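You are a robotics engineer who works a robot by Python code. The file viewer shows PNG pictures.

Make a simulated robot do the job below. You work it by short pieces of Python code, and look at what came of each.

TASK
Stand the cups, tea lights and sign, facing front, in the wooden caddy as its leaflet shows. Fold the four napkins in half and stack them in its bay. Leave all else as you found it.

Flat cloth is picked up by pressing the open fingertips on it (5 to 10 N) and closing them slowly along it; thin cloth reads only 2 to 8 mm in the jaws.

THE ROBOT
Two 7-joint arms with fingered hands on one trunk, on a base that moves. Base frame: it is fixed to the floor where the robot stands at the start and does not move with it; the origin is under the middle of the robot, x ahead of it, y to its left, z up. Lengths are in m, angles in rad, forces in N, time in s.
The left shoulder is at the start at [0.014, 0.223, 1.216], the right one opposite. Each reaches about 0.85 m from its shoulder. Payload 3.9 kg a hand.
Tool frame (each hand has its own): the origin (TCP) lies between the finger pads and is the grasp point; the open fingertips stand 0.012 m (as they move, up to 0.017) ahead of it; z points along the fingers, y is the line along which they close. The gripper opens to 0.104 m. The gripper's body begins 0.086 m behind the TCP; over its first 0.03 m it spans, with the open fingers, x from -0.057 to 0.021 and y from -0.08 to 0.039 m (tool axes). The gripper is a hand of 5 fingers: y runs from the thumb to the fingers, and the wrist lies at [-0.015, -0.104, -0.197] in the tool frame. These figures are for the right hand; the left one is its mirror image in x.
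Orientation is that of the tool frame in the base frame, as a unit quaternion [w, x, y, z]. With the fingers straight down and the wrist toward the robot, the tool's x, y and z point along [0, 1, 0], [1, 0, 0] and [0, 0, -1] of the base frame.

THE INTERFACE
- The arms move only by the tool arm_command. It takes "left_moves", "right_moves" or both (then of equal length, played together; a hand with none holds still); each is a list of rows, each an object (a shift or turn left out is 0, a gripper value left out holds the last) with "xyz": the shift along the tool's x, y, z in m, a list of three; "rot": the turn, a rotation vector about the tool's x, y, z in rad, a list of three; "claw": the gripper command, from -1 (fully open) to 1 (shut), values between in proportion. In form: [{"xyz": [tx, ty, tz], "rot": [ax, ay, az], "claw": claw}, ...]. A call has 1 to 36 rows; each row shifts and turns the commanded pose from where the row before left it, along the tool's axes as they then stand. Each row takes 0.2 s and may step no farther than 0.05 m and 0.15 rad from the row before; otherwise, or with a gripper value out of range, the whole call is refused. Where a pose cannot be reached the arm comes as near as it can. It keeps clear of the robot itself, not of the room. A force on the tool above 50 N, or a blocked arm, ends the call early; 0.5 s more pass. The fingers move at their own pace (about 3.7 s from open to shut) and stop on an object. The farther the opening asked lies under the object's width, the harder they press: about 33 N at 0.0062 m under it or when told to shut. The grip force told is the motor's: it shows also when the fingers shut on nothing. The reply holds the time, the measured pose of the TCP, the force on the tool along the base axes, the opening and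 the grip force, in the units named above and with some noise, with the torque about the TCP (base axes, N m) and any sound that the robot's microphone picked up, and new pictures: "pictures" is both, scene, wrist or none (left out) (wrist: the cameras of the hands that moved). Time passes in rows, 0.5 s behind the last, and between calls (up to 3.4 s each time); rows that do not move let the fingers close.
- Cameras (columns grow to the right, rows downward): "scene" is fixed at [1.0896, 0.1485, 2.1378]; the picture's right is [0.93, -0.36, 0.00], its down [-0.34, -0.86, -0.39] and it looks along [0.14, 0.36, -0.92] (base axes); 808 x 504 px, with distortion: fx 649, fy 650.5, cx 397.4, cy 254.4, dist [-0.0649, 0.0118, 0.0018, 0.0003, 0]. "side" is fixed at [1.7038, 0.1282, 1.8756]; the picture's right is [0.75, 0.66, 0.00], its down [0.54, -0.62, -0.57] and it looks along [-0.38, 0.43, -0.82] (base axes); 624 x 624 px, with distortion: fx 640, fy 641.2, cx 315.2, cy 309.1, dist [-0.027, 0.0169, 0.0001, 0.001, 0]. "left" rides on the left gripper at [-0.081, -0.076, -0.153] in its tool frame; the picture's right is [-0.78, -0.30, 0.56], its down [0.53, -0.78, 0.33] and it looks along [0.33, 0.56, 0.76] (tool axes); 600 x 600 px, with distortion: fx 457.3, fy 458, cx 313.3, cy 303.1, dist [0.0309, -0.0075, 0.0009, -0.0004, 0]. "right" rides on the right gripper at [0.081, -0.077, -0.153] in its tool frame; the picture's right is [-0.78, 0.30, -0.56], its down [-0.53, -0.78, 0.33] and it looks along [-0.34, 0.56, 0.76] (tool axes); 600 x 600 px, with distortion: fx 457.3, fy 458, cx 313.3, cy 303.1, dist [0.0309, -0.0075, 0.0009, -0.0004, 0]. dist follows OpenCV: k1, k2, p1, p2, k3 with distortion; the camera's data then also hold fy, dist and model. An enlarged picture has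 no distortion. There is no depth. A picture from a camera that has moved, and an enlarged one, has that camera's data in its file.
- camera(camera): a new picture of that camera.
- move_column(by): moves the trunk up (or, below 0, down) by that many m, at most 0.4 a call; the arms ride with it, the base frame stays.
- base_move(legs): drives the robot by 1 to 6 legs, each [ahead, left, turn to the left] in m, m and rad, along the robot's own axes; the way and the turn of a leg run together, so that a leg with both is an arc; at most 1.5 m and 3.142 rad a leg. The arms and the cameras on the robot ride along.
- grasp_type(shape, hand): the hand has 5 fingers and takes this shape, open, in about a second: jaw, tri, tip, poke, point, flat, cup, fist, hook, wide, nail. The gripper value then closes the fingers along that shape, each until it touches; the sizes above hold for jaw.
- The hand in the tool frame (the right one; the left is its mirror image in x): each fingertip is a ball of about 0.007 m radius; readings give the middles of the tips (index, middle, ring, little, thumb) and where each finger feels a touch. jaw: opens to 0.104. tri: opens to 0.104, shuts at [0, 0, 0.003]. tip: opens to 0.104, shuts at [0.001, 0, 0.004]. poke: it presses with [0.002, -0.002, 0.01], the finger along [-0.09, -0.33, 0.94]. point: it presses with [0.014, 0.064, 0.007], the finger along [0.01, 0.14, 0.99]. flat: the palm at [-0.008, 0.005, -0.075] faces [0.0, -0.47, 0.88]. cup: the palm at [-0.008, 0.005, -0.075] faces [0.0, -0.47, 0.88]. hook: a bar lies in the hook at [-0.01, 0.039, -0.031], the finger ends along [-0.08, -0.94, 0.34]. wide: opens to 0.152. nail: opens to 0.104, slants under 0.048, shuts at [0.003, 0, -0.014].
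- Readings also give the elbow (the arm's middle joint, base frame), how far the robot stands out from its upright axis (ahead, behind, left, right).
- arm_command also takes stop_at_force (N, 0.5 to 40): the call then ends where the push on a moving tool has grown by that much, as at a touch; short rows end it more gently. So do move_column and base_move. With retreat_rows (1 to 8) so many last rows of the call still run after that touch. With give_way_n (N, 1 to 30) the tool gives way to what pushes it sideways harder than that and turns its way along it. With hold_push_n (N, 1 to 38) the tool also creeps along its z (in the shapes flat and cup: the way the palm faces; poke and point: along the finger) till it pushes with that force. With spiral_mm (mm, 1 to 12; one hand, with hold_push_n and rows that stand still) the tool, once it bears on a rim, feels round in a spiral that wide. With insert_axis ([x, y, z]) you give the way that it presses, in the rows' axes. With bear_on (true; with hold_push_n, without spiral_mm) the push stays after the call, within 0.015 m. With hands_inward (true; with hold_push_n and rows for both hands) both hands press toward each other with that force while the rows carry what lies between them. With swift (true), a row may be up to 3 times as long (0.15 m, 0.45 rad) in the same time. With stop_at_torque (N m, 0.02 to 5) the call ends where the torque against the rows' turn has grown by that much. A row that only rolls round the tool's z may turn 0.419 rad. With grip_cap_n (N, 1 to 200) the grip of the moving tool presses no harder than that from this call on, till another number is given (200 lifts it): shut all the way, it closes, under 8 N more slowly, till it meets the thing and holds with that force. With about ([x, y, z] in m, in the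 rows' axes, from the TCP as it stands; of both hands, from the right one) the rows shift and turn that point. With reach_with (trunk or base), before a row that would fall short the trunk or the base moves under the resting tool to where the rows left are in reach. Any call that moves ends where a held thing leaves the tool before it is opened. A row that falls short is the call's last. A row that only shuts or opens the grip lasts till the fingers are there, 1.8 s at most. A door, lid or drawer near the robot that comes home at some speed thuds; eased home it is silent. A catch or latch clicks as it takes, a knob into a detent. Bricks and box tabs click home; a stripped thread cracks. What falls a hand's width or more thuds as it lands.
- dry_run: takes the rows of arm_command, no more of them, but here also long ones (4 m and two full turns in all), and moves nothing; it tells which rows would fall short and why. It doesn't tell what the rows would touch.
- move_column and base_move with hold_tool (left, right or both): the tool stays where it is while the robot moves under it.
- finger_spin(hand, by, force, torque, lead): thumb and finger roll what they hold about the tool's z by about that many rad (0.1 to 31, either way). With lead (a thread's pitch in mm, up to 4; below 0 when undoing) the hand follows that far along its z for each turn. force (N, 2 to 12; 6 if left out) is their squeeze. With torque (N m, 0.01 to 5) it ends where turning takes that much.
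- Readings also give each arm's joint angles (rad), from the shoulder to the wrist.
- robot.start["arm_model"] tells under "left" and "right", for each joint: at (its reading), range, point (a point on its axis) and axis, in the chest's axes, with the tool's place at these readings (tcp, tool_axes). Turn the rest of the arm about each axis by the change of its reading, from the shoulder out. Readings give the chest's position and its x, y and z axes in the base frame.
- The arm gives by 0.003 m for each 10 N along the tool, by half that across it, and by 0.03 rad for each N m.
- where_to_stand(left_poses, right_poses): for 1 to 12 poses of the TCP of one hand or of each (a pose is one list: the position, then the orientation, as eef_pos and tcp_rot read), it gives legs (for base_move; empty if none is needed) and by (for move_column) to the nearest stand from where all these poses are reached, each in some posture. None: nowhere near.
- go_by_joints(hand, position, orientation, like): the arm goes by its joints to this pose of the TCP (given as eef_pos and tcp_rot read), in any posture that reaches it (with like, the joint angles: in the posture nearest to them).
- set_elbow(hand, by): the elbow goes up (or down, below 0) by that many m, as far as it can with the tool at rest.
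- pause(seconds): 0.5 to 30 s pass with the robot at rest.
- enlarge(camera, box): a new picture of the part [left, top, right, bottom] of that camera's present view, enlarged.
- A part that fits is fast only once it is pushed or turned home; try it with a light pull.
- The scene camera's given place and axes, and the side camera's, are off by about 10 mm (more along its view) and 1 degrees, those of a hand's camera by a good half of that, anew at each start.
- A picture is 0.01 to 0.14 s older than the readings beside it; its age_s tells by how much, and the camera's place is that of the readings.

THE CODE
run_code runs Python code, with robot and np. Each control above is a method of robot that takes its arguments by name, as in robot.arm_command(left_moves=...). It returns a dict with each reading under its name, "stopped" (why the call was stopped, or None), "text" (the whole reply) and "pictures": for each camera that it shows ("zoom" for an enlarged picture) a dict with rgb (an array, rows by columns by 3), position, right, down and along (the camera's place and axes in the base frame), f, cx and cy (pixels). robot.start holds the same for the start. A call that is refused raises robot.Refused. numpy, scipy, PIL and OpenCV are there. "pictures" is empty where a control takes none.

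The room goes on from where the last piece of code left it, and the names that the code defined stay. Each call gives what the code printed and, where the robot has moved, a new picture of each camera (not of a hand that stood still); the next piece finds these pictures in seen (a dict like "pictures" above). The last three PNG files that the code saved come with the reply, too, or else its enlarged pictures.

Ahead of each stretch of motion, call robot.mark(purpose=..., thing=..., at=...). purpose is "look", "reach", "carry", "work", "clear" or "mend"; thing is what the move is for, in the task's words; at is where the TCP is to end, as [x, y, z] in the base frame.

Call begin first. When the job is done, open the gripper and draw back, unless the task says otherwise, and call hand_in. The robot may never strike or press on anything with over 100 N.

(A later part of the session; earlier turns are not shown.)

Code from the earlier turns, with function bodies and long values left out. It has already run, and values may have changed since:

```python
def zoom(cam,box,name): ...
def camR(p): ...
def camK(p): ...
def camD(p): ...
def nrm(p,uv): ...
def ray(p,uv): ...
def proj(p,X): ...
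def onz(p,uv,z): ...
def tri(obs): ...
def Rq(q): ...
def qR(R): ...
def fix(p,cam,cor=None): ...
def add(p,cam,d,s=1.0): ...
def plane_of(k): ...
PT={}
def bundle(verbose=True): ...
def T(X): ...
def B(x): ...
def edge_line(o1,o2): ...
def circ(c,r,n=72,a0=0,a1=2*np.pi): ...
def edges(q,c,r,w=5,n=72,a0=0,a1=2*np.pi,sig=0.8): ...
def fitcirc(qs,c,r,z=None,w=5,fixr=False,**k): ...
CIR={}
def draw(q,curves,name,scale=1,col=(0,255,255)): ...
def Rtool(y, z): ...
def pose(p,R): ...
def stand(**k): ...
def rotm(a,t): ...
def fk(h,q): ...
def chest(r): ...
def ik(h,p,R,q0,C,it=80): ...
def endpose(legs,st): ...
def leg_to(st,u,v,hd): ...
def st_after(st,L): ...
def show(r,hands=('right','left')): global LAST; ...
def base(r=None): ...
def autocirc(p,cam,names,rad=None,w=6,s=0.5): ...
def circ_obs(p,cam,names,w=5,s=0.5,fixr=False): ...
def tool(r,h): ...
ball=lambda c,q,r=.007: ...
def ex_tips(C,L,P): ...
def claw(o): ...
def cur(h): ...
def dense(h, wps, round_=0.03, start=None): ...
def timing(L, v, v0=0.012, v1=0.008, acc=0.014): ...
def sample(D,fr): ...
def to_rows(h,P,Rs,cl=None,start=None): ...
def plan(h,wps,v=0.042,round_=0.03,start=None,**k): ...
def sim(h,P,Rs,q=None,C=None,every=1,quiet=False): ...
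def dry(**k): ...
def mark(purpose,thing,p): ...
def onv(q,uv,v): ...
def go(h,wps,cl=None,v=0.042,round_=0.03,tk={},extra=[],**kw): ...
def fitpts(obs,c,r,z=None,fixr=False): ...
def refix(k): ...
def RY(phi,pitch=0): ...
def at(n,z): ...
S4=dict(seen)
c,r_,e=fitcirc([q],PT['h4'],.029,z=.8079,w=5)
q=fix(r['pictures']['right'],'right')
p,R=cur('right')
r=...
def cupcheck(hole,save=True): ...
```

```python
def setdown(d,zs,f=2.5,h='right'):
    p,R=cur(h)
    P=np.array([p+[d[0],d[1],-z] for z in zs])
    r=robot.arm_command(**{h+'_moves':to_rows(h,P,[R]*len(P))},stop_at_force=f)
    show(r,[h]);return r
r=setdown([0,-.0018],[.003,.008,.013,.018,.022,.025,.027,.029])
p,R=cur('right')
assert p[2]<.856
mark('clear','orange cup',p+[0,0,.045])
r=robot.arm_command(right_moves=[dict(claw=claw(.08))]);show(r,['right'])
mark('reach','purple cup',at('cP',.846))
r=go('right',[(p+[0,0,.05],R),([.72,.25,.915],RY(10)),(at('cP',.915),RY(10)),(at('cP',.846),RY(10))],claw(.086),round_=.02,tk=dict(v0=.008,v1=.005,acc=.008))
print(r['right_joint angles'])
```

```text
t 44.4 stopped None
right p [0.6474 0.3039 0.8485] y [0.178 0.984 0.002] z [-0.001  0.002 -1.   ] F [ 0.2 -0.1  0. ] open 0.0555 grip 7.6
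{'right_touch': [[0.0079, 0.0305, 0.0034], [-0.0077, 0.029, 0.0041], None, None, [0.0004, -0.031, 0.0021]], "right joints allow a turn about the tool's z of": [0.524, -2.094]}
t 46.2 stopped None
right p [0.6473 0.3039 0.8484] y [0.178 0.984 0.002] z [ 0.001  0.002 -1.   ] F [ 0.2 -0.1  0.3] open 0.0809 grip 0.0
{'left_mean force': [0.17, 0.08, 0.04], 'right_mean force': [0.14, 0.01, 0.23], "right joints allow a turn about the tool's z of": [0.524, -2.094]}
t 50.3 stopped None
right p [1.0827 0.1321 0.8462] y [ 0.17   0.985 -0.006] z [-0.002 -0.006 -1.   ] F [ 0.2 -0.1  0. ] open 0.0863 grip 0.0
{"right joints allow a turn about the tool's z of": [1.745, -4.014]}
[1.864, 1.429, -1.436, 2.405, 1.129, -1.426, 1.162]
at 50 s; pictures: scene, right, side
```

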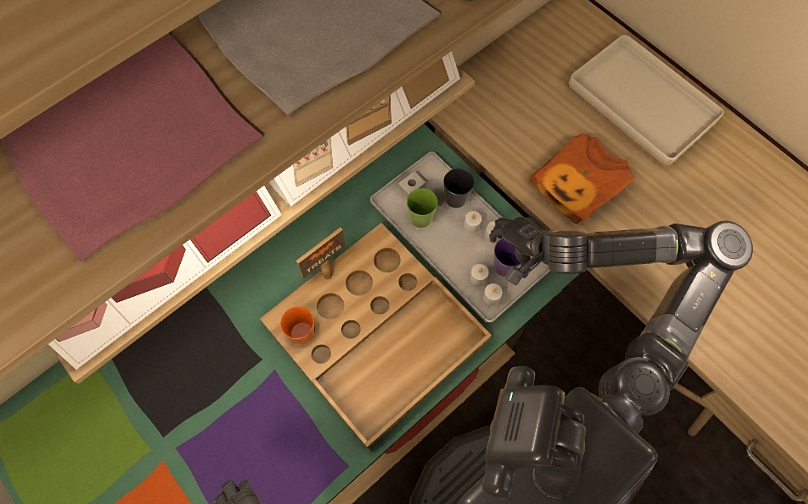

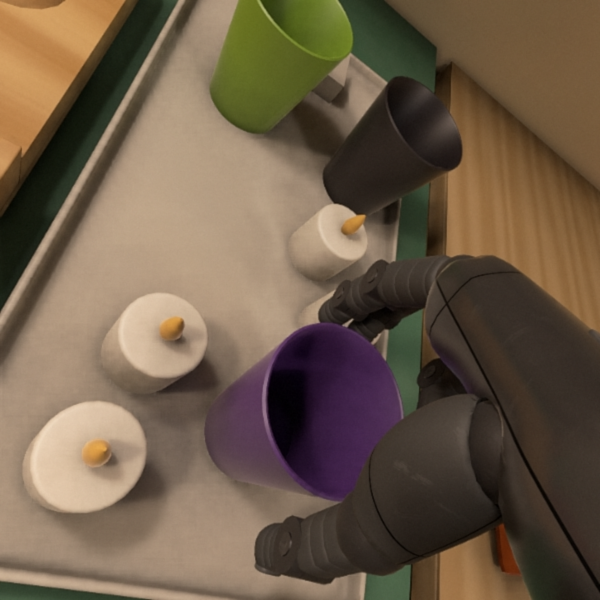

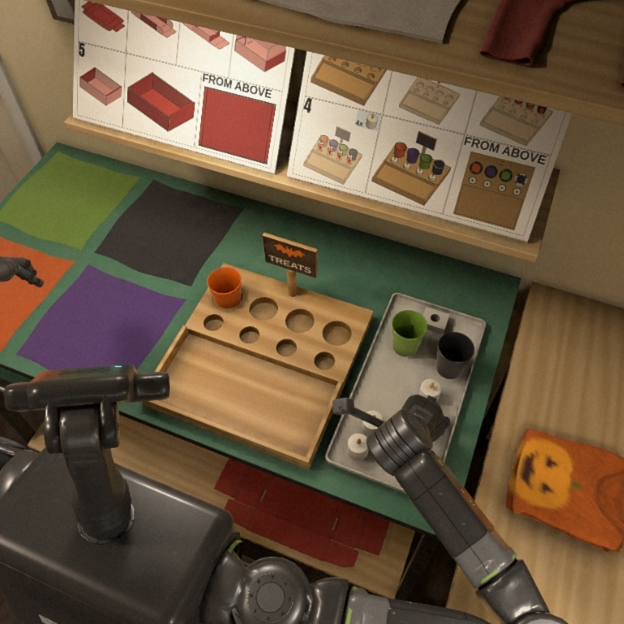

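```python
S5=dict(seen);q=fix(S5['right'],'right')
for n in('lA','lC','lD'):
    c,r_,e=fitcirc([q],CIR[n][0],.0186,z=.8205,w=5);print(n,T(c),T(CIR[n][0]),r_,e)
    c,r_,e=fitcirc([q,refix('sd_tea'),refix('sc_tea')],CIR[n][0],.0186,w=4);print('  3 views',T(c),r_,e)
for n in('cP','cK'):
    c,r_,e=fitcirc([q],CIR[n][0],.0332,z=.863,w=5);print(n,T(c),r_,e)
za=fix(zoom('side',[190,245,280,335],'a.png'),'side');zb=fix(zoom('scene',[260,290,350,370],'b.png'),'scene')
c,r_,e=fitcirc([za,zb],B(at('h1',.865)),.0332,w=9);print(T(c),r_,e)
```

```text
lA [1.0943 0.2519 0.8205] [1.0952 0.2512 0.8206] 0.018739575943072864 0.00017514765712751783
  3 views [1.0952 0.2514 0.8203] 0.01857832846203403 0.00013559886924937106
lC [1.0158 0.1502 0.8205] [1.0165 0.1496 0.8204] 0.018519556230012283 0.00011229788119353559
  3 views [1.0165 0.1496 0.8204] 0.018584780603497324 0.00012735227355681333
lD [1.0063 0.0984 0.8205] [1.007  0.0977 0.8202] 0.01865055322783188 9.170808863810664e-05
  3 views [1.007  0.0978 0.8201] 0.018612657357809443 0.00013000627173458297
cP [1.0803 0.1327 0.863 ] 0.0330983351892863 0.00011909018137180871
cK [1.1156 0.3278 0.863 ] 0.03302442068224418 0.0002413018455374033
[0.6461 0.3024 0.8692] 0.03389577521714386 8.150960195015336e-05
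at 50 s; pictures: a.png, b.png
```

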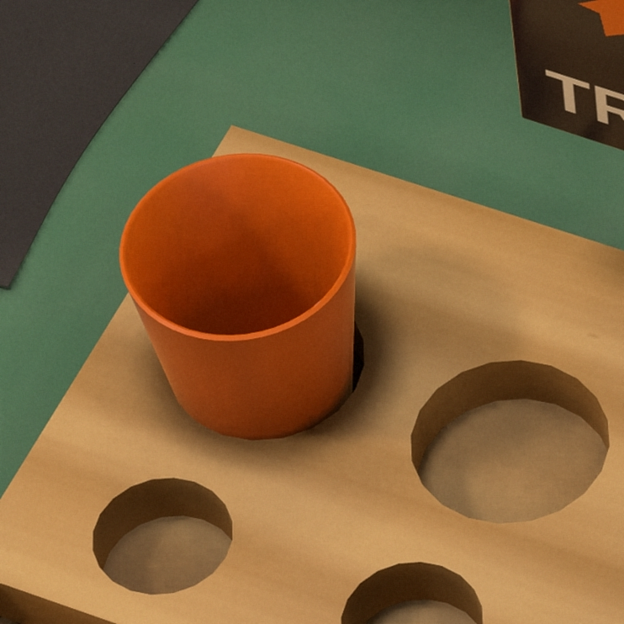

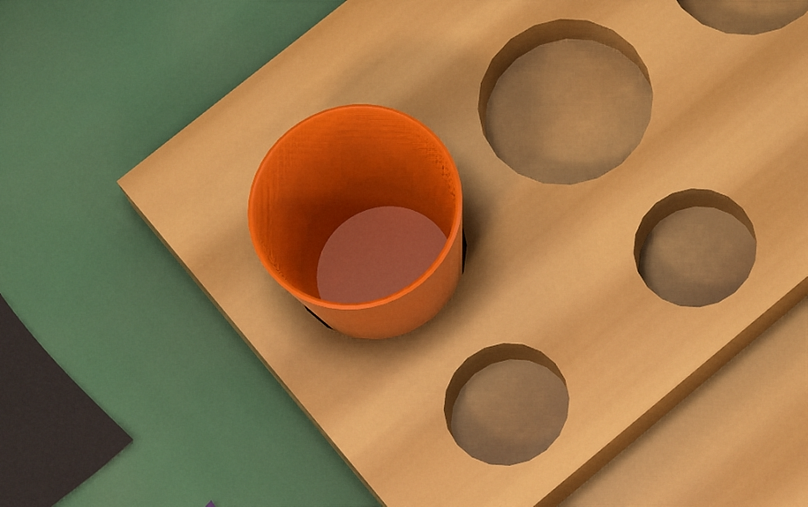

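```python
r=robot.arm_command(right_moves=[dict(claw=claw(.04))],grip_cap_n=8);show(r,['right'])
assert .05<r['right_opening']<.064
mark('carry','purple cup',at('h2',.849))
p,R=cur('right')
wp=[(p+[0,0,.078],R),([.80,.25,.915],RY(42)),(at('h2',.90),RY(48)),(at('h2',.876),RY(48))]
P,Rs=plan('right',wp,round_=.018);sim('right',P,Rs,every=4)
r=go('right',wp,round_=.018,tk=dict(v0=.008,v1=.004,acc=.008))
cupcheck('h2');print(r['right_joint angles'])
```

```text
t 51.9 stopped None
right p [1.0827 0.1321 0.8464] y [ 0.17   0.985 -0.006] z [-0.002 -0.006 -1.   ] F [0.2 0.  0. ] open 0.0555 grip 8.3
{'left_mean force': [-0.02, -0.08, 0.35], 'right_mean force': [0.21, -0.05, 0.02], 'right_touch': [[0.0077, 0.029, 0.0039], [-0.0069, 0.0284, 0.003], None, None, [0.001, -0.0324, 0.0023]], "right joints allow a turn about the tool's z of": [1.745, -4.014]}
0 [1.083 0.132 0.858] err 0.0 q [ 1.89  1.41 -1.42  2.4   1.16 -1.46  1.16] elb [ 1.32 -0.15  1.01] wr [1.08 0.03 1.06]
4 [1.011 0.162 0.922] err 0.0001 q [ 2.03  1.03 -1.36  2.26  1.27 -1.78  1.46] elb [ 1.27 -0.04  1.04] wr [0.99 0.06 1.12]
8 [0.862 0.224 0.917] err 0.0001 q [ 2.03  0.4  -1.46  1.84  1.21 -1.98  1.91] elb [1.11 0.08 1.07] wr [0.82 0.13 1.11]
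12 [0.732 0.302 0.899] err 0.0001 q [ 2.02 -0.12 -1.56  1.07  1.16 -1.91  1.9 ] elb [0.94 0.09 1.07] wr [0.67 0.22 1.1 ]
14 [0.727 0.306 0.876] err 0.0001 q [ 1.98 -0.14 -1.59  1.05  1.14 -1.89  1.92] elb [0.93 0.1  1.05] wr [0.66 0.22 1.07]
t 56.6 stopped None
right p [0.7274 0.3068 0.8763] y [0.742 0.67  0.006] z [ 0.003  0.005 -1.   ] F [ 0.3 -0.2 -0.2] open 0.0543 grip 7.4
{'right_touch': [[0.0085, 0.0298, 0.0045], [-0.0072, 0.0277, 0.0029], None, None, [0.0019, -0.0323, 0.0025]], "right joints allow a turn about the tool's z of": [0.524, -2.967]}
rim-hole [-0.9  3.1 85.4] bottom-hole [-0.2  4.2  4.9] 0.0003177404465747255 0.0001826426208105924
[2.065, -0.129, -1.705, 1.08, 1.272, -1.813, 1.958]
at 57 s; pictures: scene, right, side, a.png
```

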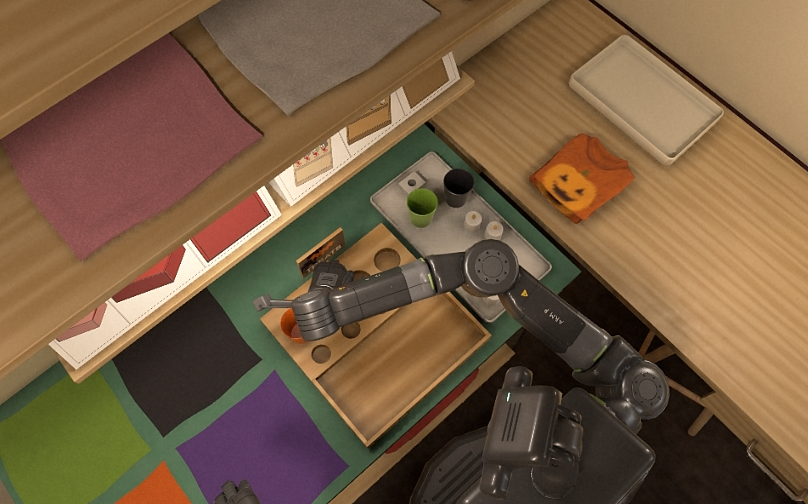

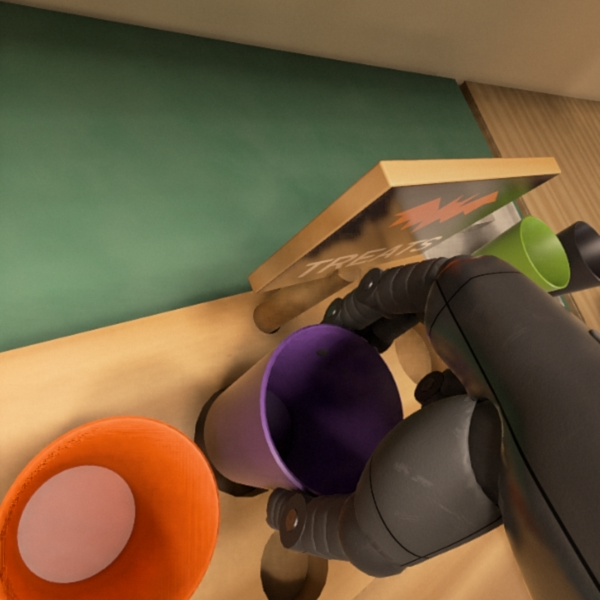

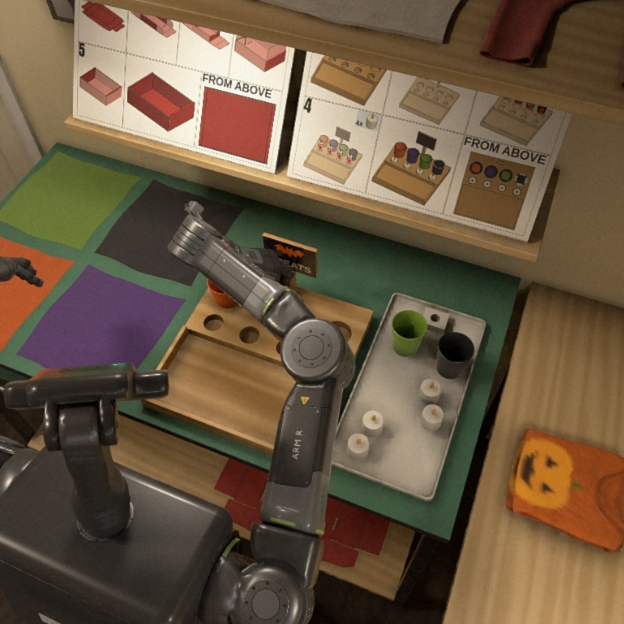

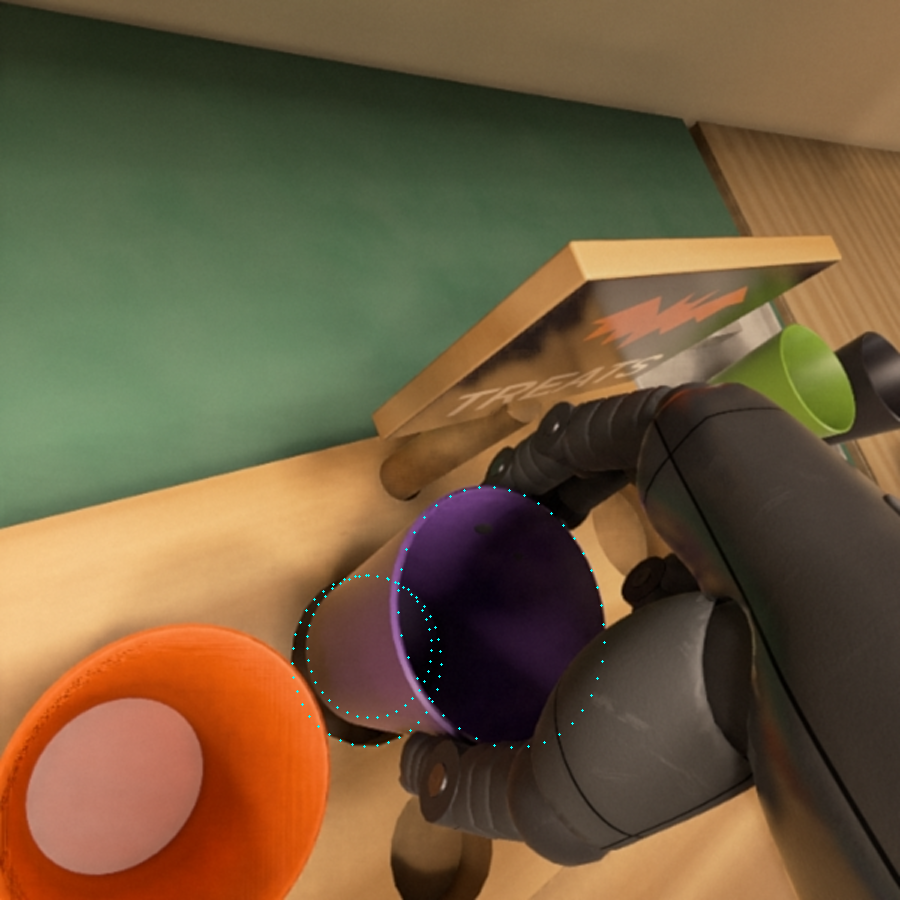

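```python
r=setdown([.0005,-.003],[.002,.007,.012,.017,.021,.024,.027,.029,.031],2)
p,R=cur('right')
assert p[2]<.853
mark('clear','purple cup',p+[0,0,.045])
r=robot.arm_command(right_moves=[dict(claw=claw(.078))]);show(r,['right'])
mark('reach','green cup',at('cG',.846))
r=go('right',[(p+[0,0,.05],R),([.76,.29,.905],RY(48)),([.88,.30,.905],RY(48)),(at('cG',.895),RY(48)),(at('cG',.846),RY(48))],[claw(.078)]*4+[claw(.086)]*40,round_=.016,tk=dict(v0=.008,v1=.005,acc=.008))
print(r['right_joint angles'])
```

```text
t 59.0 stopped stopped in row 9 (right hand): the force on the tool changed by as much as was asked; the commanded pose now lies on the row's line, as far along as the tool got
right p [0.7284 0.3043 0.8485] y [0.742 0.67  0.006] z [ 0.003  0.005 -1.   ] F [ 0.3 -0.2 -0.2] open 0.0543 grip 8.1
{'right_touch': [[0.0097, 0.0289, 0.0022], [-0.0072, 0.0277, 0.0025], None, None, [0.0011, -0.0324, 0.0023]], "right joints allow a turn about the tool's z of": [0.524, -2.967], 'stopped in row 9 (right hand)': "the force on the tool changed by as much as was asked; the commanded pose now lies on the row's line, as far along as the tool got"}
t 60.8 stopped None
right p [0.7285 0.3042 0.8489] y [0.742 0.67  0.006] z [ 0.003  0.005 -1.   ] F [ 0.3 -0.1  0.1] open 0.0771 grip 0.1
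{'left_mean force': [0.26, -0.04, 0.35], 'right_mean force': [0.29, -0.04, -0.07], "right joints allow a turn about the tool's z of": [0.524, -2.967]}
t 64.3 stopped None
right p [1.0204 0.3413 0.8447] y [ 0.748  0.664 -0.002] z [-0.001 -0.002 -1.   ] F [ 0.3  0.1 -0.1] open 0.0855 grip 0.1
{"right joints allow a turn about the tool's z of": [1.396, -2.793]}
[2.07, 0.62, -1.813, 1.524, 1.147, -1.59, 1.737]
at 64 s; pictures: scene, right, side
```

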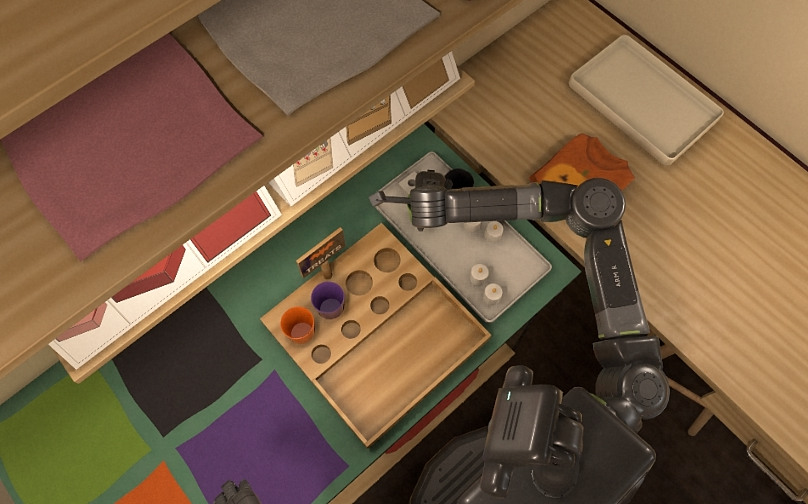

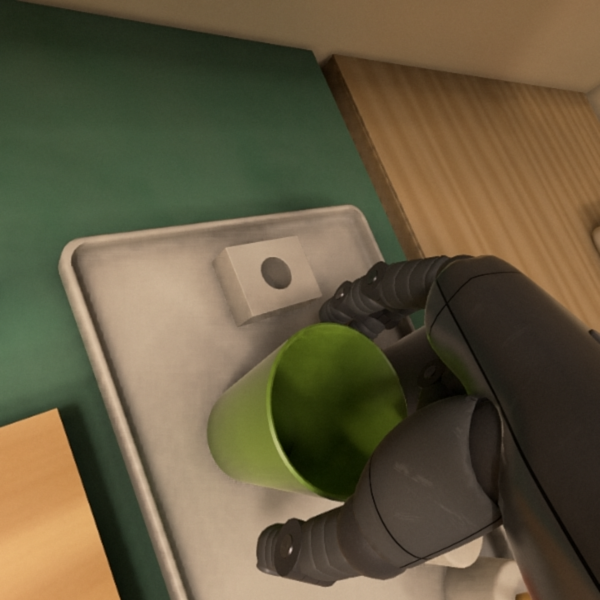

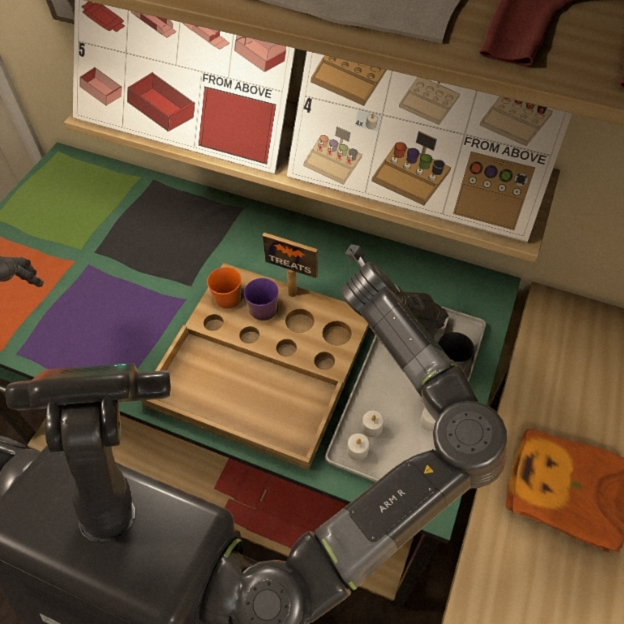

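```python
r=robot.arm_command(right_moves=[dict(claw=claw(.04))],grip_cap_n=8);show(r,['right'])
assert .05<r['right_opening']<.064
mark('carry','green cup',at('h3',.848))
p,R=cur('right')
r=go('right',[(p+[0,-.003,.045],R),([.90,.305,.892],RY(48)),(at('h3',.89)+[0,-.001,0],RY(48)),(at('h3',.875)+[0,-.001,0],RY(48))],round_=.015,tk=dict(v0=.008,v1=.004,acc=.008))
c,b=cupcheck('h3');d=T(PT['h3'])-(c+b)/2;print(d)
assert np.linalg.norm(d[:2])<.005
r=setdown(.8*d,[.002,.007,.012,.017,.021,.024,.027,.029,.031],2)
p,R=cur('right')
assert p[2]<.851
mark('clear','green cup',p+[0,0,.045])
r=robot.arm_command(right_moves=[dict(claw=claw(.078))]);show(r,['right'])
mark('reach','black cup',at('cK',.846))
r=go('right',[(p+[0,0,.05],R),([.88,.30,.905],RY(45)),(at('cK',.895),RY(25)),(at('cK',.846),RY(25))],[claw(.078)]*4+[claw(.086)]*40,round_=.016,tk=dict(v0=.008,v1=.005,acc=.008))
print(r['right_joint angles'])
```

```text
t 65.9 stopped None
right p [1.0203 0.3414 0.8449] y [ 0.748  0.664 -0.002] z [-0.001 -0.002 -1.   ] F [ 0.2 -0.1 -0.1] open 0.0551 grip 8.2
{'left_mean force': [0.18, 0.23, 0.43], 'right_mean force': [0.18, 0.02, -0.04], 'right_touch': [[0.0078, 0.0305, 0.0032], [-0.007, 0.0297, 0.0029], None, None, [0.0013, -0.0309, 0.0021]], "right joints allow a turn about the tool's z of": [1.396, -2.793]}
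t 68.8 stopped None
right p [0.8076 0.3042 0.8749] y [ 0.742  0.67  -0.002] z [-0.003 -0.001 -1.   ] F [ 0.2  0.  -0.2] open 0.0551 grip 7.3
{'right_touch': [[0.0077, 0.0312, 0.0032], [-0.0065, 0.0298, 0.0036], None, None, [0.0004, -0.0292, 0.002]], "right joints allow a turn about the tool's z of": [1.047, -3.142]}
rim-hole [ 2.3  0.5 84. ] bottom-hole [2.9 2.4 3.5] 0.00024131087798506812 0.00021333436239184475
[-0.0026 -0.0015 -0.0437]
t 71.3 stopped stopped in row 9 (right hand): the force on the tool changed by as much as was asked; the commanded pose now lies on the row's line, as far along as the tool got
right p [0.8057 0.303  0.8469] y [ 0.742  0.67  -0.002] z [-0.003 -0.001 -1.   ] F [ 0.3 -0.3  1.3] open 0.0551 grip 7.9
{'right_touch': [[0.007, 0.031, 0.0025], [-0.0062, 0.0292, 0.0032], None, None, [0.0009, -0.0297, 0.0022]], "right joints allow a turn about the tool's z of": [1.047, -3.316], 'stopped in row 9 (right hand)': "the force on the tool changed by as much as was asked; the commanded pose now lies on the row's line, as far along as the tool got"}
t 72.9 stopped None
right p [0.8056 0.303  0.8465] y [ 0.742  0.67  -0.002] z [-0.003 -0.001 -1.   ] F [ 0.3 -0.1  0. ] open 0.0787 grip 0.1
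{'left_mean force': [0.06, 0.3, 0.42], 'right_mean force': [0.29, -0.08, 0.49], "right joints allow a turn about the tool's z of": [1.047, -3.316]}
t 77.0 stopped None
right p [1.1154 0.3275 0.8462] y [ 0.423  0.906 -0.002] z [ 0.003 -0.003 -1.   ] F [ 0.2 -0.1  0. ] open 0.0859 grip 0.1
{"right joints allow a turn about the tool's z of": [2.094, -2.269]}
[2.091, 0.967, -1.806, 1.653, 1.129, -1.283, 1.197]
at 77 s; pictures: scene, right, side, a.png
```

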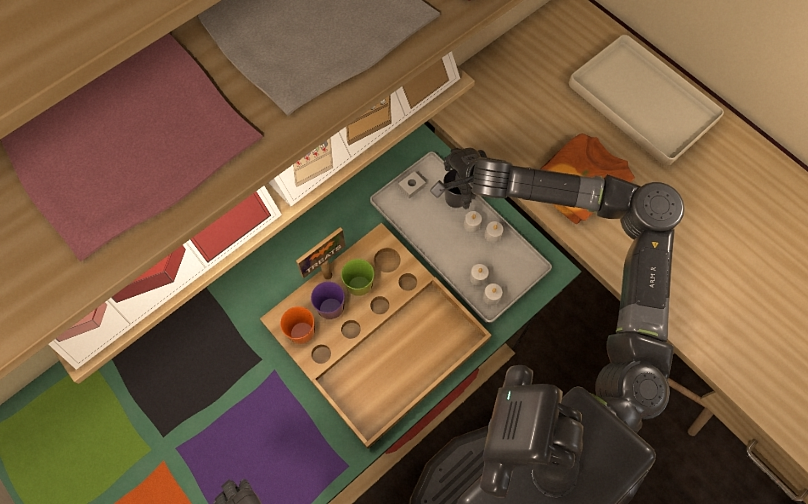

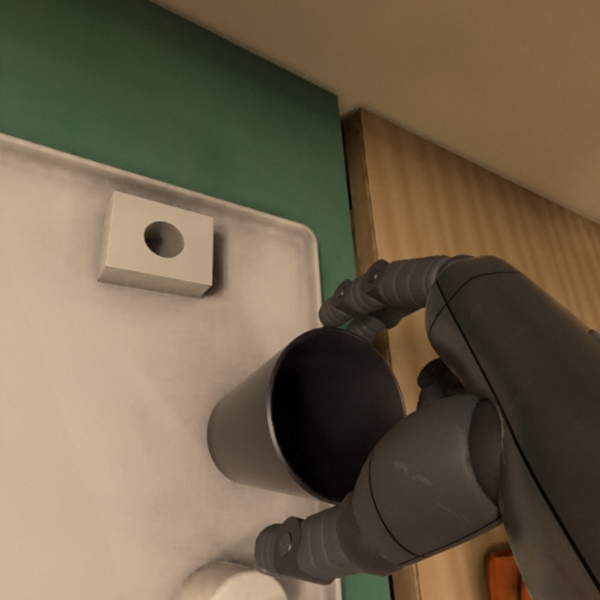

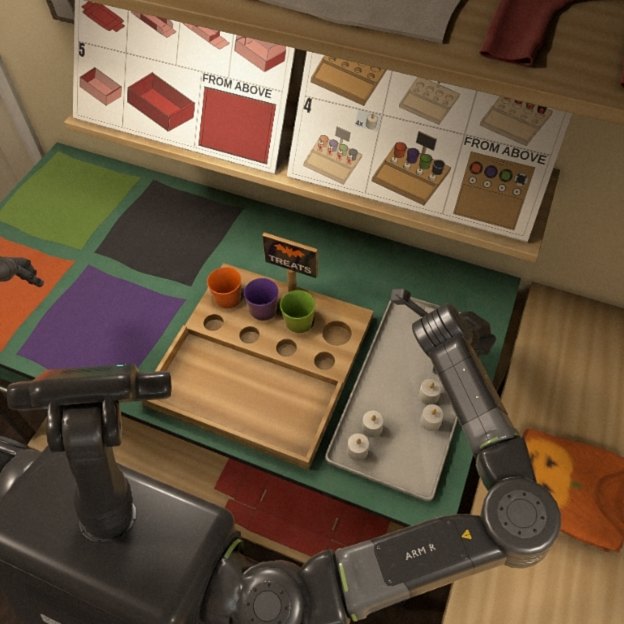

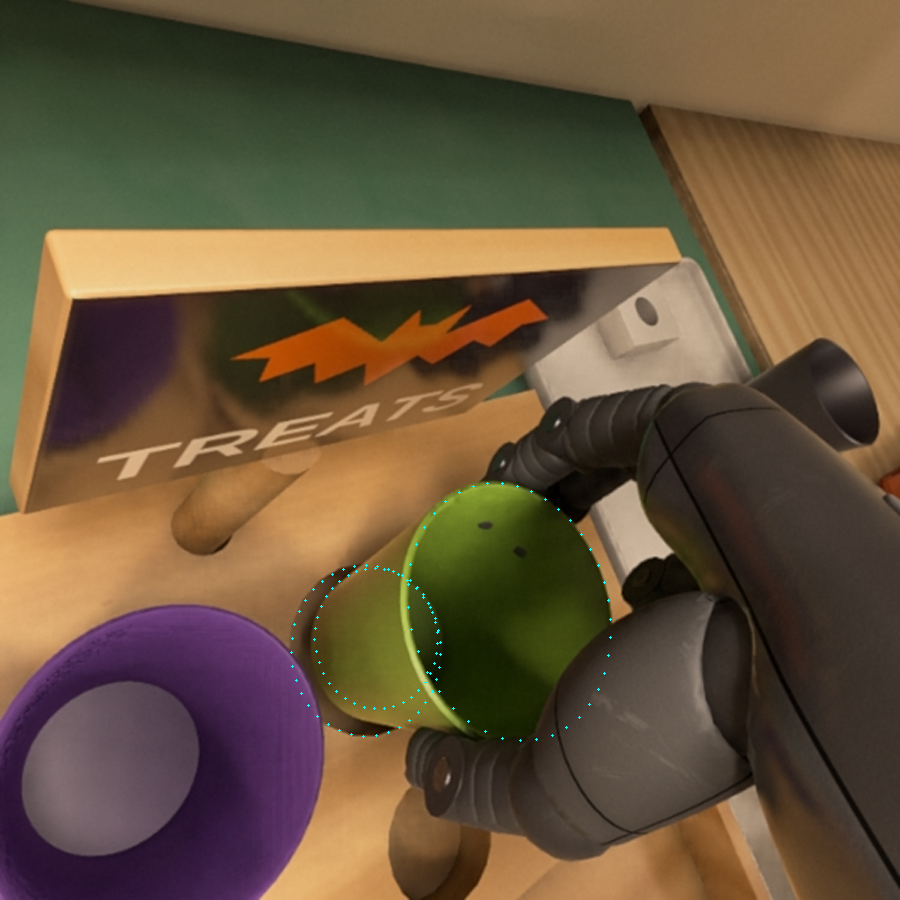

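```python
r=robot.arm_command(right_moves=[dict(claw=claw(.04))],grip_cap_n=8);show(r,['right'])
assert .05<r['right_opening']<.064
mark('carry','black cup',at('h4',.848))
p,R=cur('right')
r=go('right',[(p+[0,0,.045],R),(at('h4',.892)+[0,-.001,0],RY(25)),(at('h4',.876)+[0,-.001,0],RY(25))],round_=.015,tk=dict(v0=.008,v1=.004,acc=.008))
c,b=cupcheck('h4');d=T(PT['h4'])-(c+b)/2;print(d)
assert np.linalg.norm(d[:2])<.005
r=setdown(.8*d,[.002,.007,.012,.017,.021,.024,.027,.029,.031],2)
p,R=cur('right')
assert p[2]<.852
for l,t in (('lD','t4'),('lC','t3'),('lB','t2'),('lA','t1')):
    w=[(p+[0,0,.05],R),(at(l,.87),RY(65)),(at(l,.819),RY(65)),(at(l,.87),RY(65)),(at(t,.86),RY(65)),(at(t,.822),RY(65))]
    print(l,t);dry(right_moves=to_rows('right',[x[0] for x in w],[x[1] for x in w]))
```

```text
t 78.6 stopped None
right p [1.1153 0.3275 0.846 ] y [ 0.423  0.906 -0.002] z [ 0.005 -0.004 -1.   ] F [ 0.3 -0.2  0.1] open 0.0562 grip 7.9
{'left_mean force': [0.16, 0.09, 0.43], 'right_mean force': [0.26, 0.03, 0.08], 'right_touch': [[0.0071, 0.0287, 0.0031], [-0.0066, 0.0277, 0.0028], None, None, [0.0002, -0.0323, 0.0018]], "right joints allow a turn about the tool's z of": [2.094, -2.269]}
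t 81.5 stopped None
right p [0.8873 0.3044 0.8774] y [ 0.423  0.906 -0.   ] z [-0.002  0.001 -1.   ] F [ 0.4 -0.  -0.1] open 0.0555 grip 7.7
{'right_touch': [[0.0079, 0.0289, 0.0026], [-0.0059, 0.0293, 0.0033], None, None, [0.0002, -0.0324, 0.0031]], "right joints allow a turn about the tool's z of": [1.745, -2.967]}
rim-hole [-0.8 -2.3 86.5] bottom-hole [ 0.3 -2.7  6. ] 0.00043116268885373676 0.00012079715748997133
[ 0.0003  0.0025 -0.0462]
t 84.1 stopped stopped in row 9 (right hand): the force on the tool changed by as much as was asked; the commanded pose now lies on the row's line, as far along as the tool got
right p [0.8876 0.3069 0.8486] y [ 0.423  0.906 -0.   ] z [-0.004  0.002 -1.   ] F [ 0.7 -0.8  1.7] open 0.0562 grip 8.3
{'right_touch': [[0.0068, 0.0295, 0.0038], [-0.0069, 0.0289, 0.003], None, None, [-0.0001, -0.0329, 0.003]], "right joints allow a turn about the tool's z of": [1.92, -2.967], 'stopped in row 9 (right hand)': "the force on the tool changed by as much as was asked; the commanded pose now lies on the row's line, as far along as the tool got"}
lD t4
every row is in reach
lC t3
every row is in reach
lB t2
every row is in reach
lA t1
right hand would fall short: row 5, 6 (row 5: the arm would meet the robot's body; short by 0.019 m and 0.0 rad; no clear posture reaches the last pose from here; it does with the base 0.1 m ahead and 0.0 to the left; it does with the tool turned by [-0.192, 0.192, 0.0] rad about the base axes; with reach_with the robot looks for a place from which the rows are in reach)
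at 84 s; pictures: scene, right, side, a.png
```

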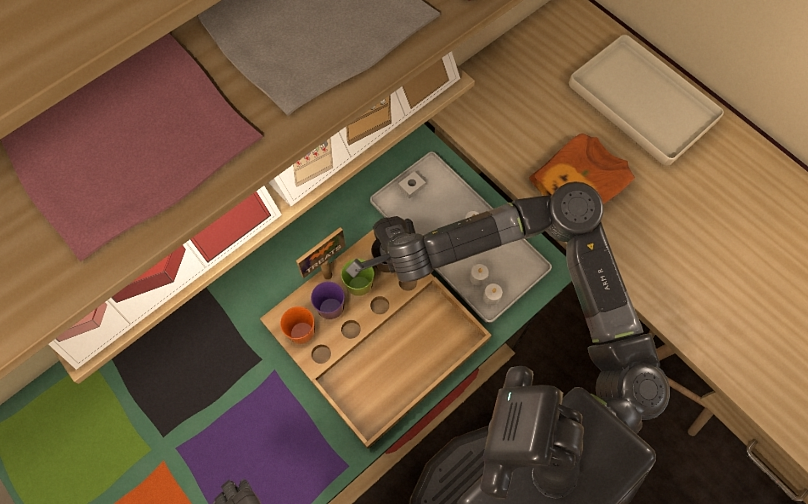

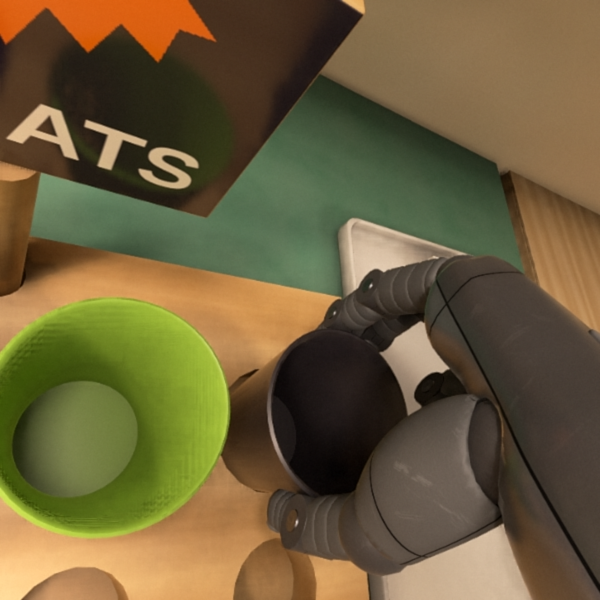

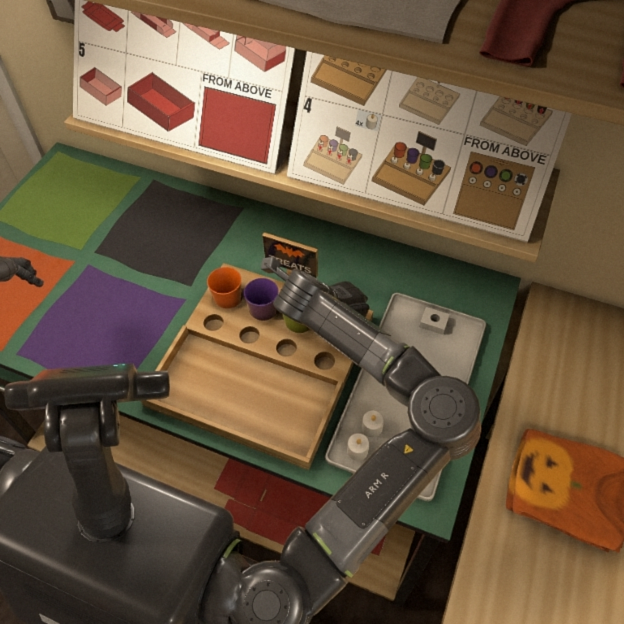

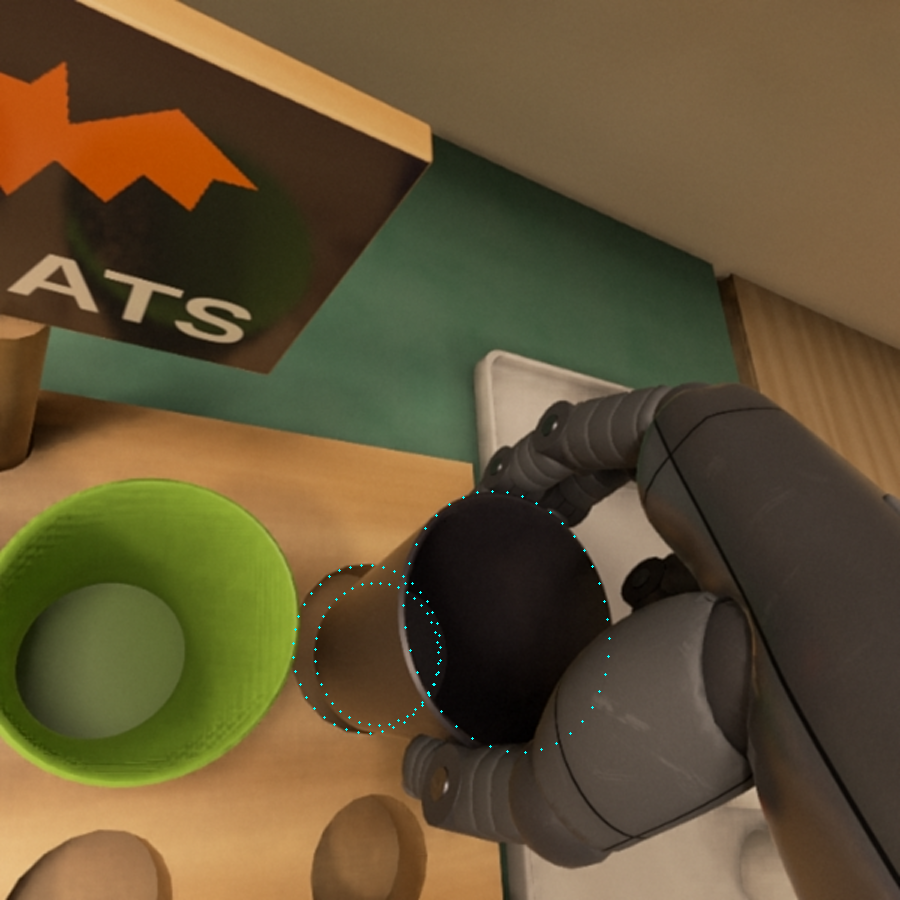

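```python
p,R=cur('right')
mark('clear','black cup',p+[0,0,.045])
r=robot.arm_command(right_moves=[dict(claw=claw(.078))]);show(r,['right'])
mark('reach','tea light',at('lA',.8195))
r=go('right',[(p+[0,0,.045],R),([.95,.28,.895],RY(40)),(at('lA',.87),RY(65)),(at('lA',.8195),RY(65))],[claw(.078)]*4+[claw(.056)]*40,round_=.016,tk=dict(v0=.008,v1=.004,acc=.008))
print(r['right_joint angles'],r['right_fingertips'])
def teafit(c0,name='a.png',extra=[],w=5):
    z=robot.enlarge(camera='right',box=[200,300,420,520])['pictures']['zoom'];q=fix(z,'right')
    c,r_,e=fitcirc([q],c0,.0186,z=c0[2],w=w*2.5,fixr=True)
    draw(q,[circ(c,.0186,30)]+extra,name,1.3)
    return c,e,q
c,e,q=teafit(CIR['lA'][0]);p,R=cur('right');print(T(c),e,R.T@(c-B(p)))
```

```text
t 85.6 stopped None
right p [0.8875 0.307  0.848 ] y [ 0.423  0.906 -0.   ] z [-0.004  0.002 -1.   ] F [ 0.3 -0.1  0. ] open 0.0798 grip 0.0
{'left_mean force': [0.14, 0.08, 0.47], 'right_mean force': [0.36, -0.1, 0.49], "right joints allow a turn about the tool's z of": [1.92, -2.967]}
t 88.6 stopped None
right p [1.0962 0.2512 0.8199] y [0.904 0.427 0.004] z [ 0.004  0.002 -1.   ] F [0. 0. 0.] open 0.0562 grip 0.1
{"right joints allow a turn about the tool's z of": [1.571, -4.538]}
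[2.082, 0.881, -1.857, 1.848, 1.14, -1.759, 2.044] [[0.0075, 0.0346, 0.0043], [-0.009, 0.034, 0.0038], [-0.0257, -0.0068, -0.0544], [-0.0364, -0.0071, -0.0619], [-0.0004, -0.036, 0.003]]
[1.0944 0.2527 0.8206] 0.0002716179344607744 [ 0.0022 -0.001  -0.0007]
at 89 s; pictures: scene, right, side, a.png
```

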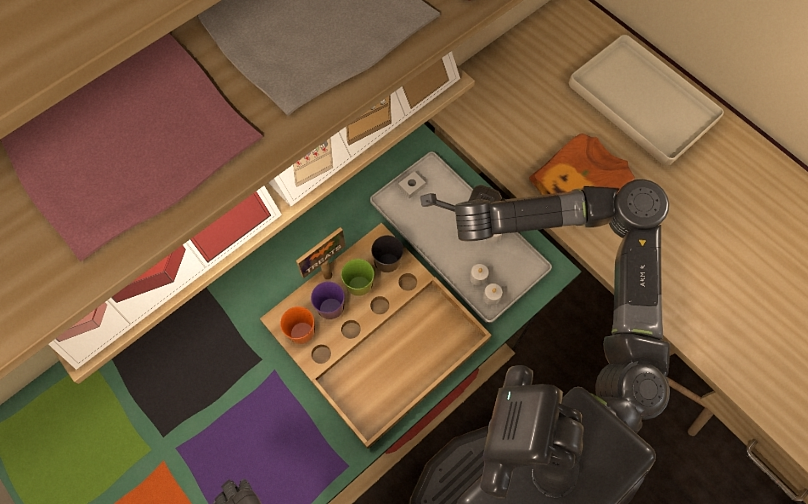

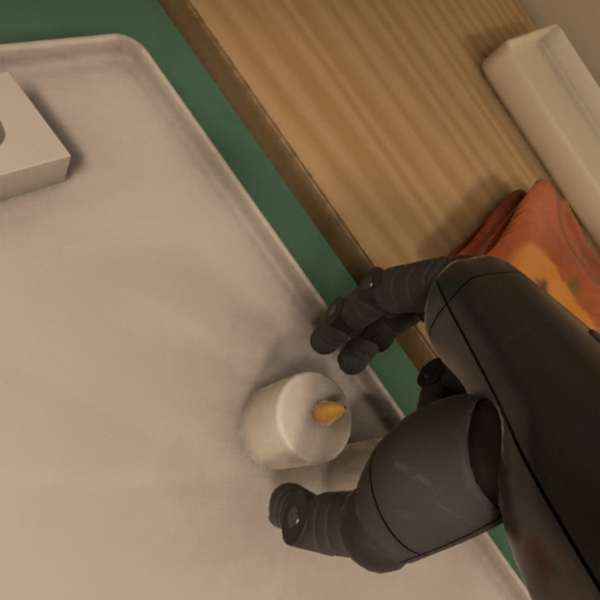

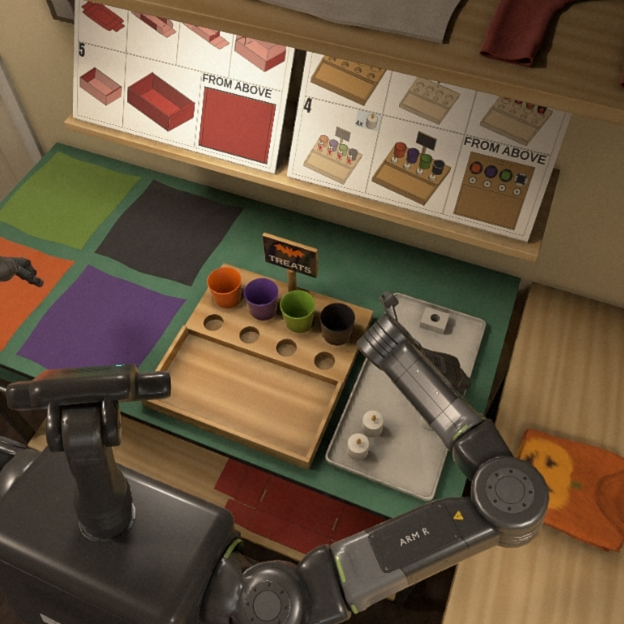

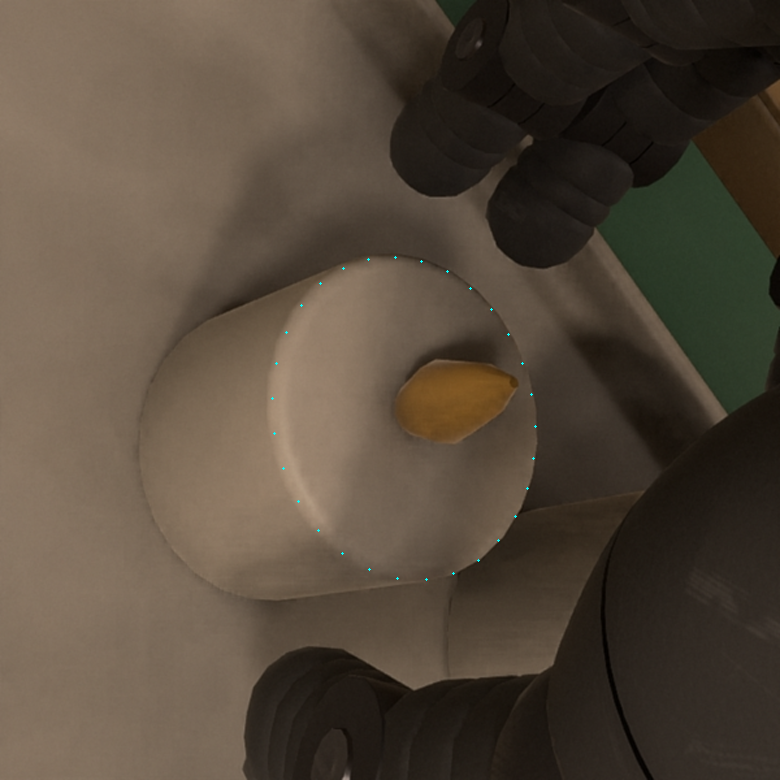

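```python
def teacheck(hole,hz):
    # hz: TCP height at the grasp
    p,R=cur('right');z=robot.enlarge(camera='right',box=[180,300,420,540])['pictures']['zoom'];q=fix(z,'right')
    c0=B(p+[0,0,.8205-hz]);c,r_,e=fitcirc([q],c0,.0186,z=c0[2],w=14,fixr=True)
    ya=np.arctan2(*(R[:,0][[1,0]]));b0=c-[0,0,.035]
    b,_,e2=fitcirc([q],b0,.0189,z=b0[2],w=9,fixr=True,a0=ya-1.9,a1=ya+.5,n=30)
    hc,_,e3=fitcirc([q],PT[hole],.0203,z=PT[hole][2],w=7,fixr=True,a0=ya-1.9,a1=ya+.5,n=30)
    print('top-hole',((T(c)-T(PT[hole]))*1000).round(1),'foot-hole',((T(b)-T(PT[hole]))*1000).round(1),'seen hole',((T(hc)-T(PT[hole]))*1000).round(1),round(e,5),round(e2,5),round(e3,5))
    draw(q,[circ(c,.0186,30),circ(b,.0189,30),circ(PT[hole],.0203,16)],'a.png',1.4)
    return T(c),T(b),T(hc)
def teagrab():
    r=robot.arm_command(right_moves=[dict(claw=claw(.015))],grip_cap_n=8);show(r,['right'])
    assert .025<r['right_opening']<.04
    return cur('right')
p,R=teagrab();hz=p[2]
mark('carry','tea light',at('t4',.823))
r=go('right',[(p+[0,0,.042],R),([.95,.228,.863],RY(65)),(at('t4',.86)+[0,-.001,0],RY(65)),(at('t4',hz+.028)+[0,-.001,0],RY(65))],round_=.012,tk=dict(v0=.008,v1=.003,acc=.008))
c,b,hc=teacheck('t4',hz)
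```

```text
t 90.2 stopped None
right p [1.0961 0.2511 0.8199] y [0.904 0.427 0.004] z [ 0.004  0.002 -1.   ] F [-0.1 -0.1  0. ] open 0.0312 grip 6.5
{'left_mean force': [0.26, -0.17, 0.41], 'right_mean force': [0.07, 0.02, 0.18], 'right_touch': [[0.0072, 0.0174, 0.004], [-0.0063, 0.0145, 0.0043], None, None, [-0.0004, -0.0184, 0.0029]], "right joints allow a turn about the tool's z of": [1.571, -4.538]}
t 92.9 stopped None
right p [0.8871 0.2374 0.8482] y [ 0.909  0.417 -0.003] z [-0.003 -0.    -1.   ] F [0. 0. 0.] open 0.0289 grip 7.9
{'right_touch': [[0.0068, 0.0179, 0.0043], [-0.0056, 0.0157, 0.0039], None, None, [0.0001, -0.0186, 0.0034]], "right joints allow a turn about the tool's z of": [1.222, -4.887]}
top-hole [-1.7  1.4 40.9] foot-hole [-1.5  0.7  5.9] seen hole [-0.5  0.8  0. ] 0.00025 5e-05 6e-05
at 93 s; pictures: scene, right, side, a.png
```

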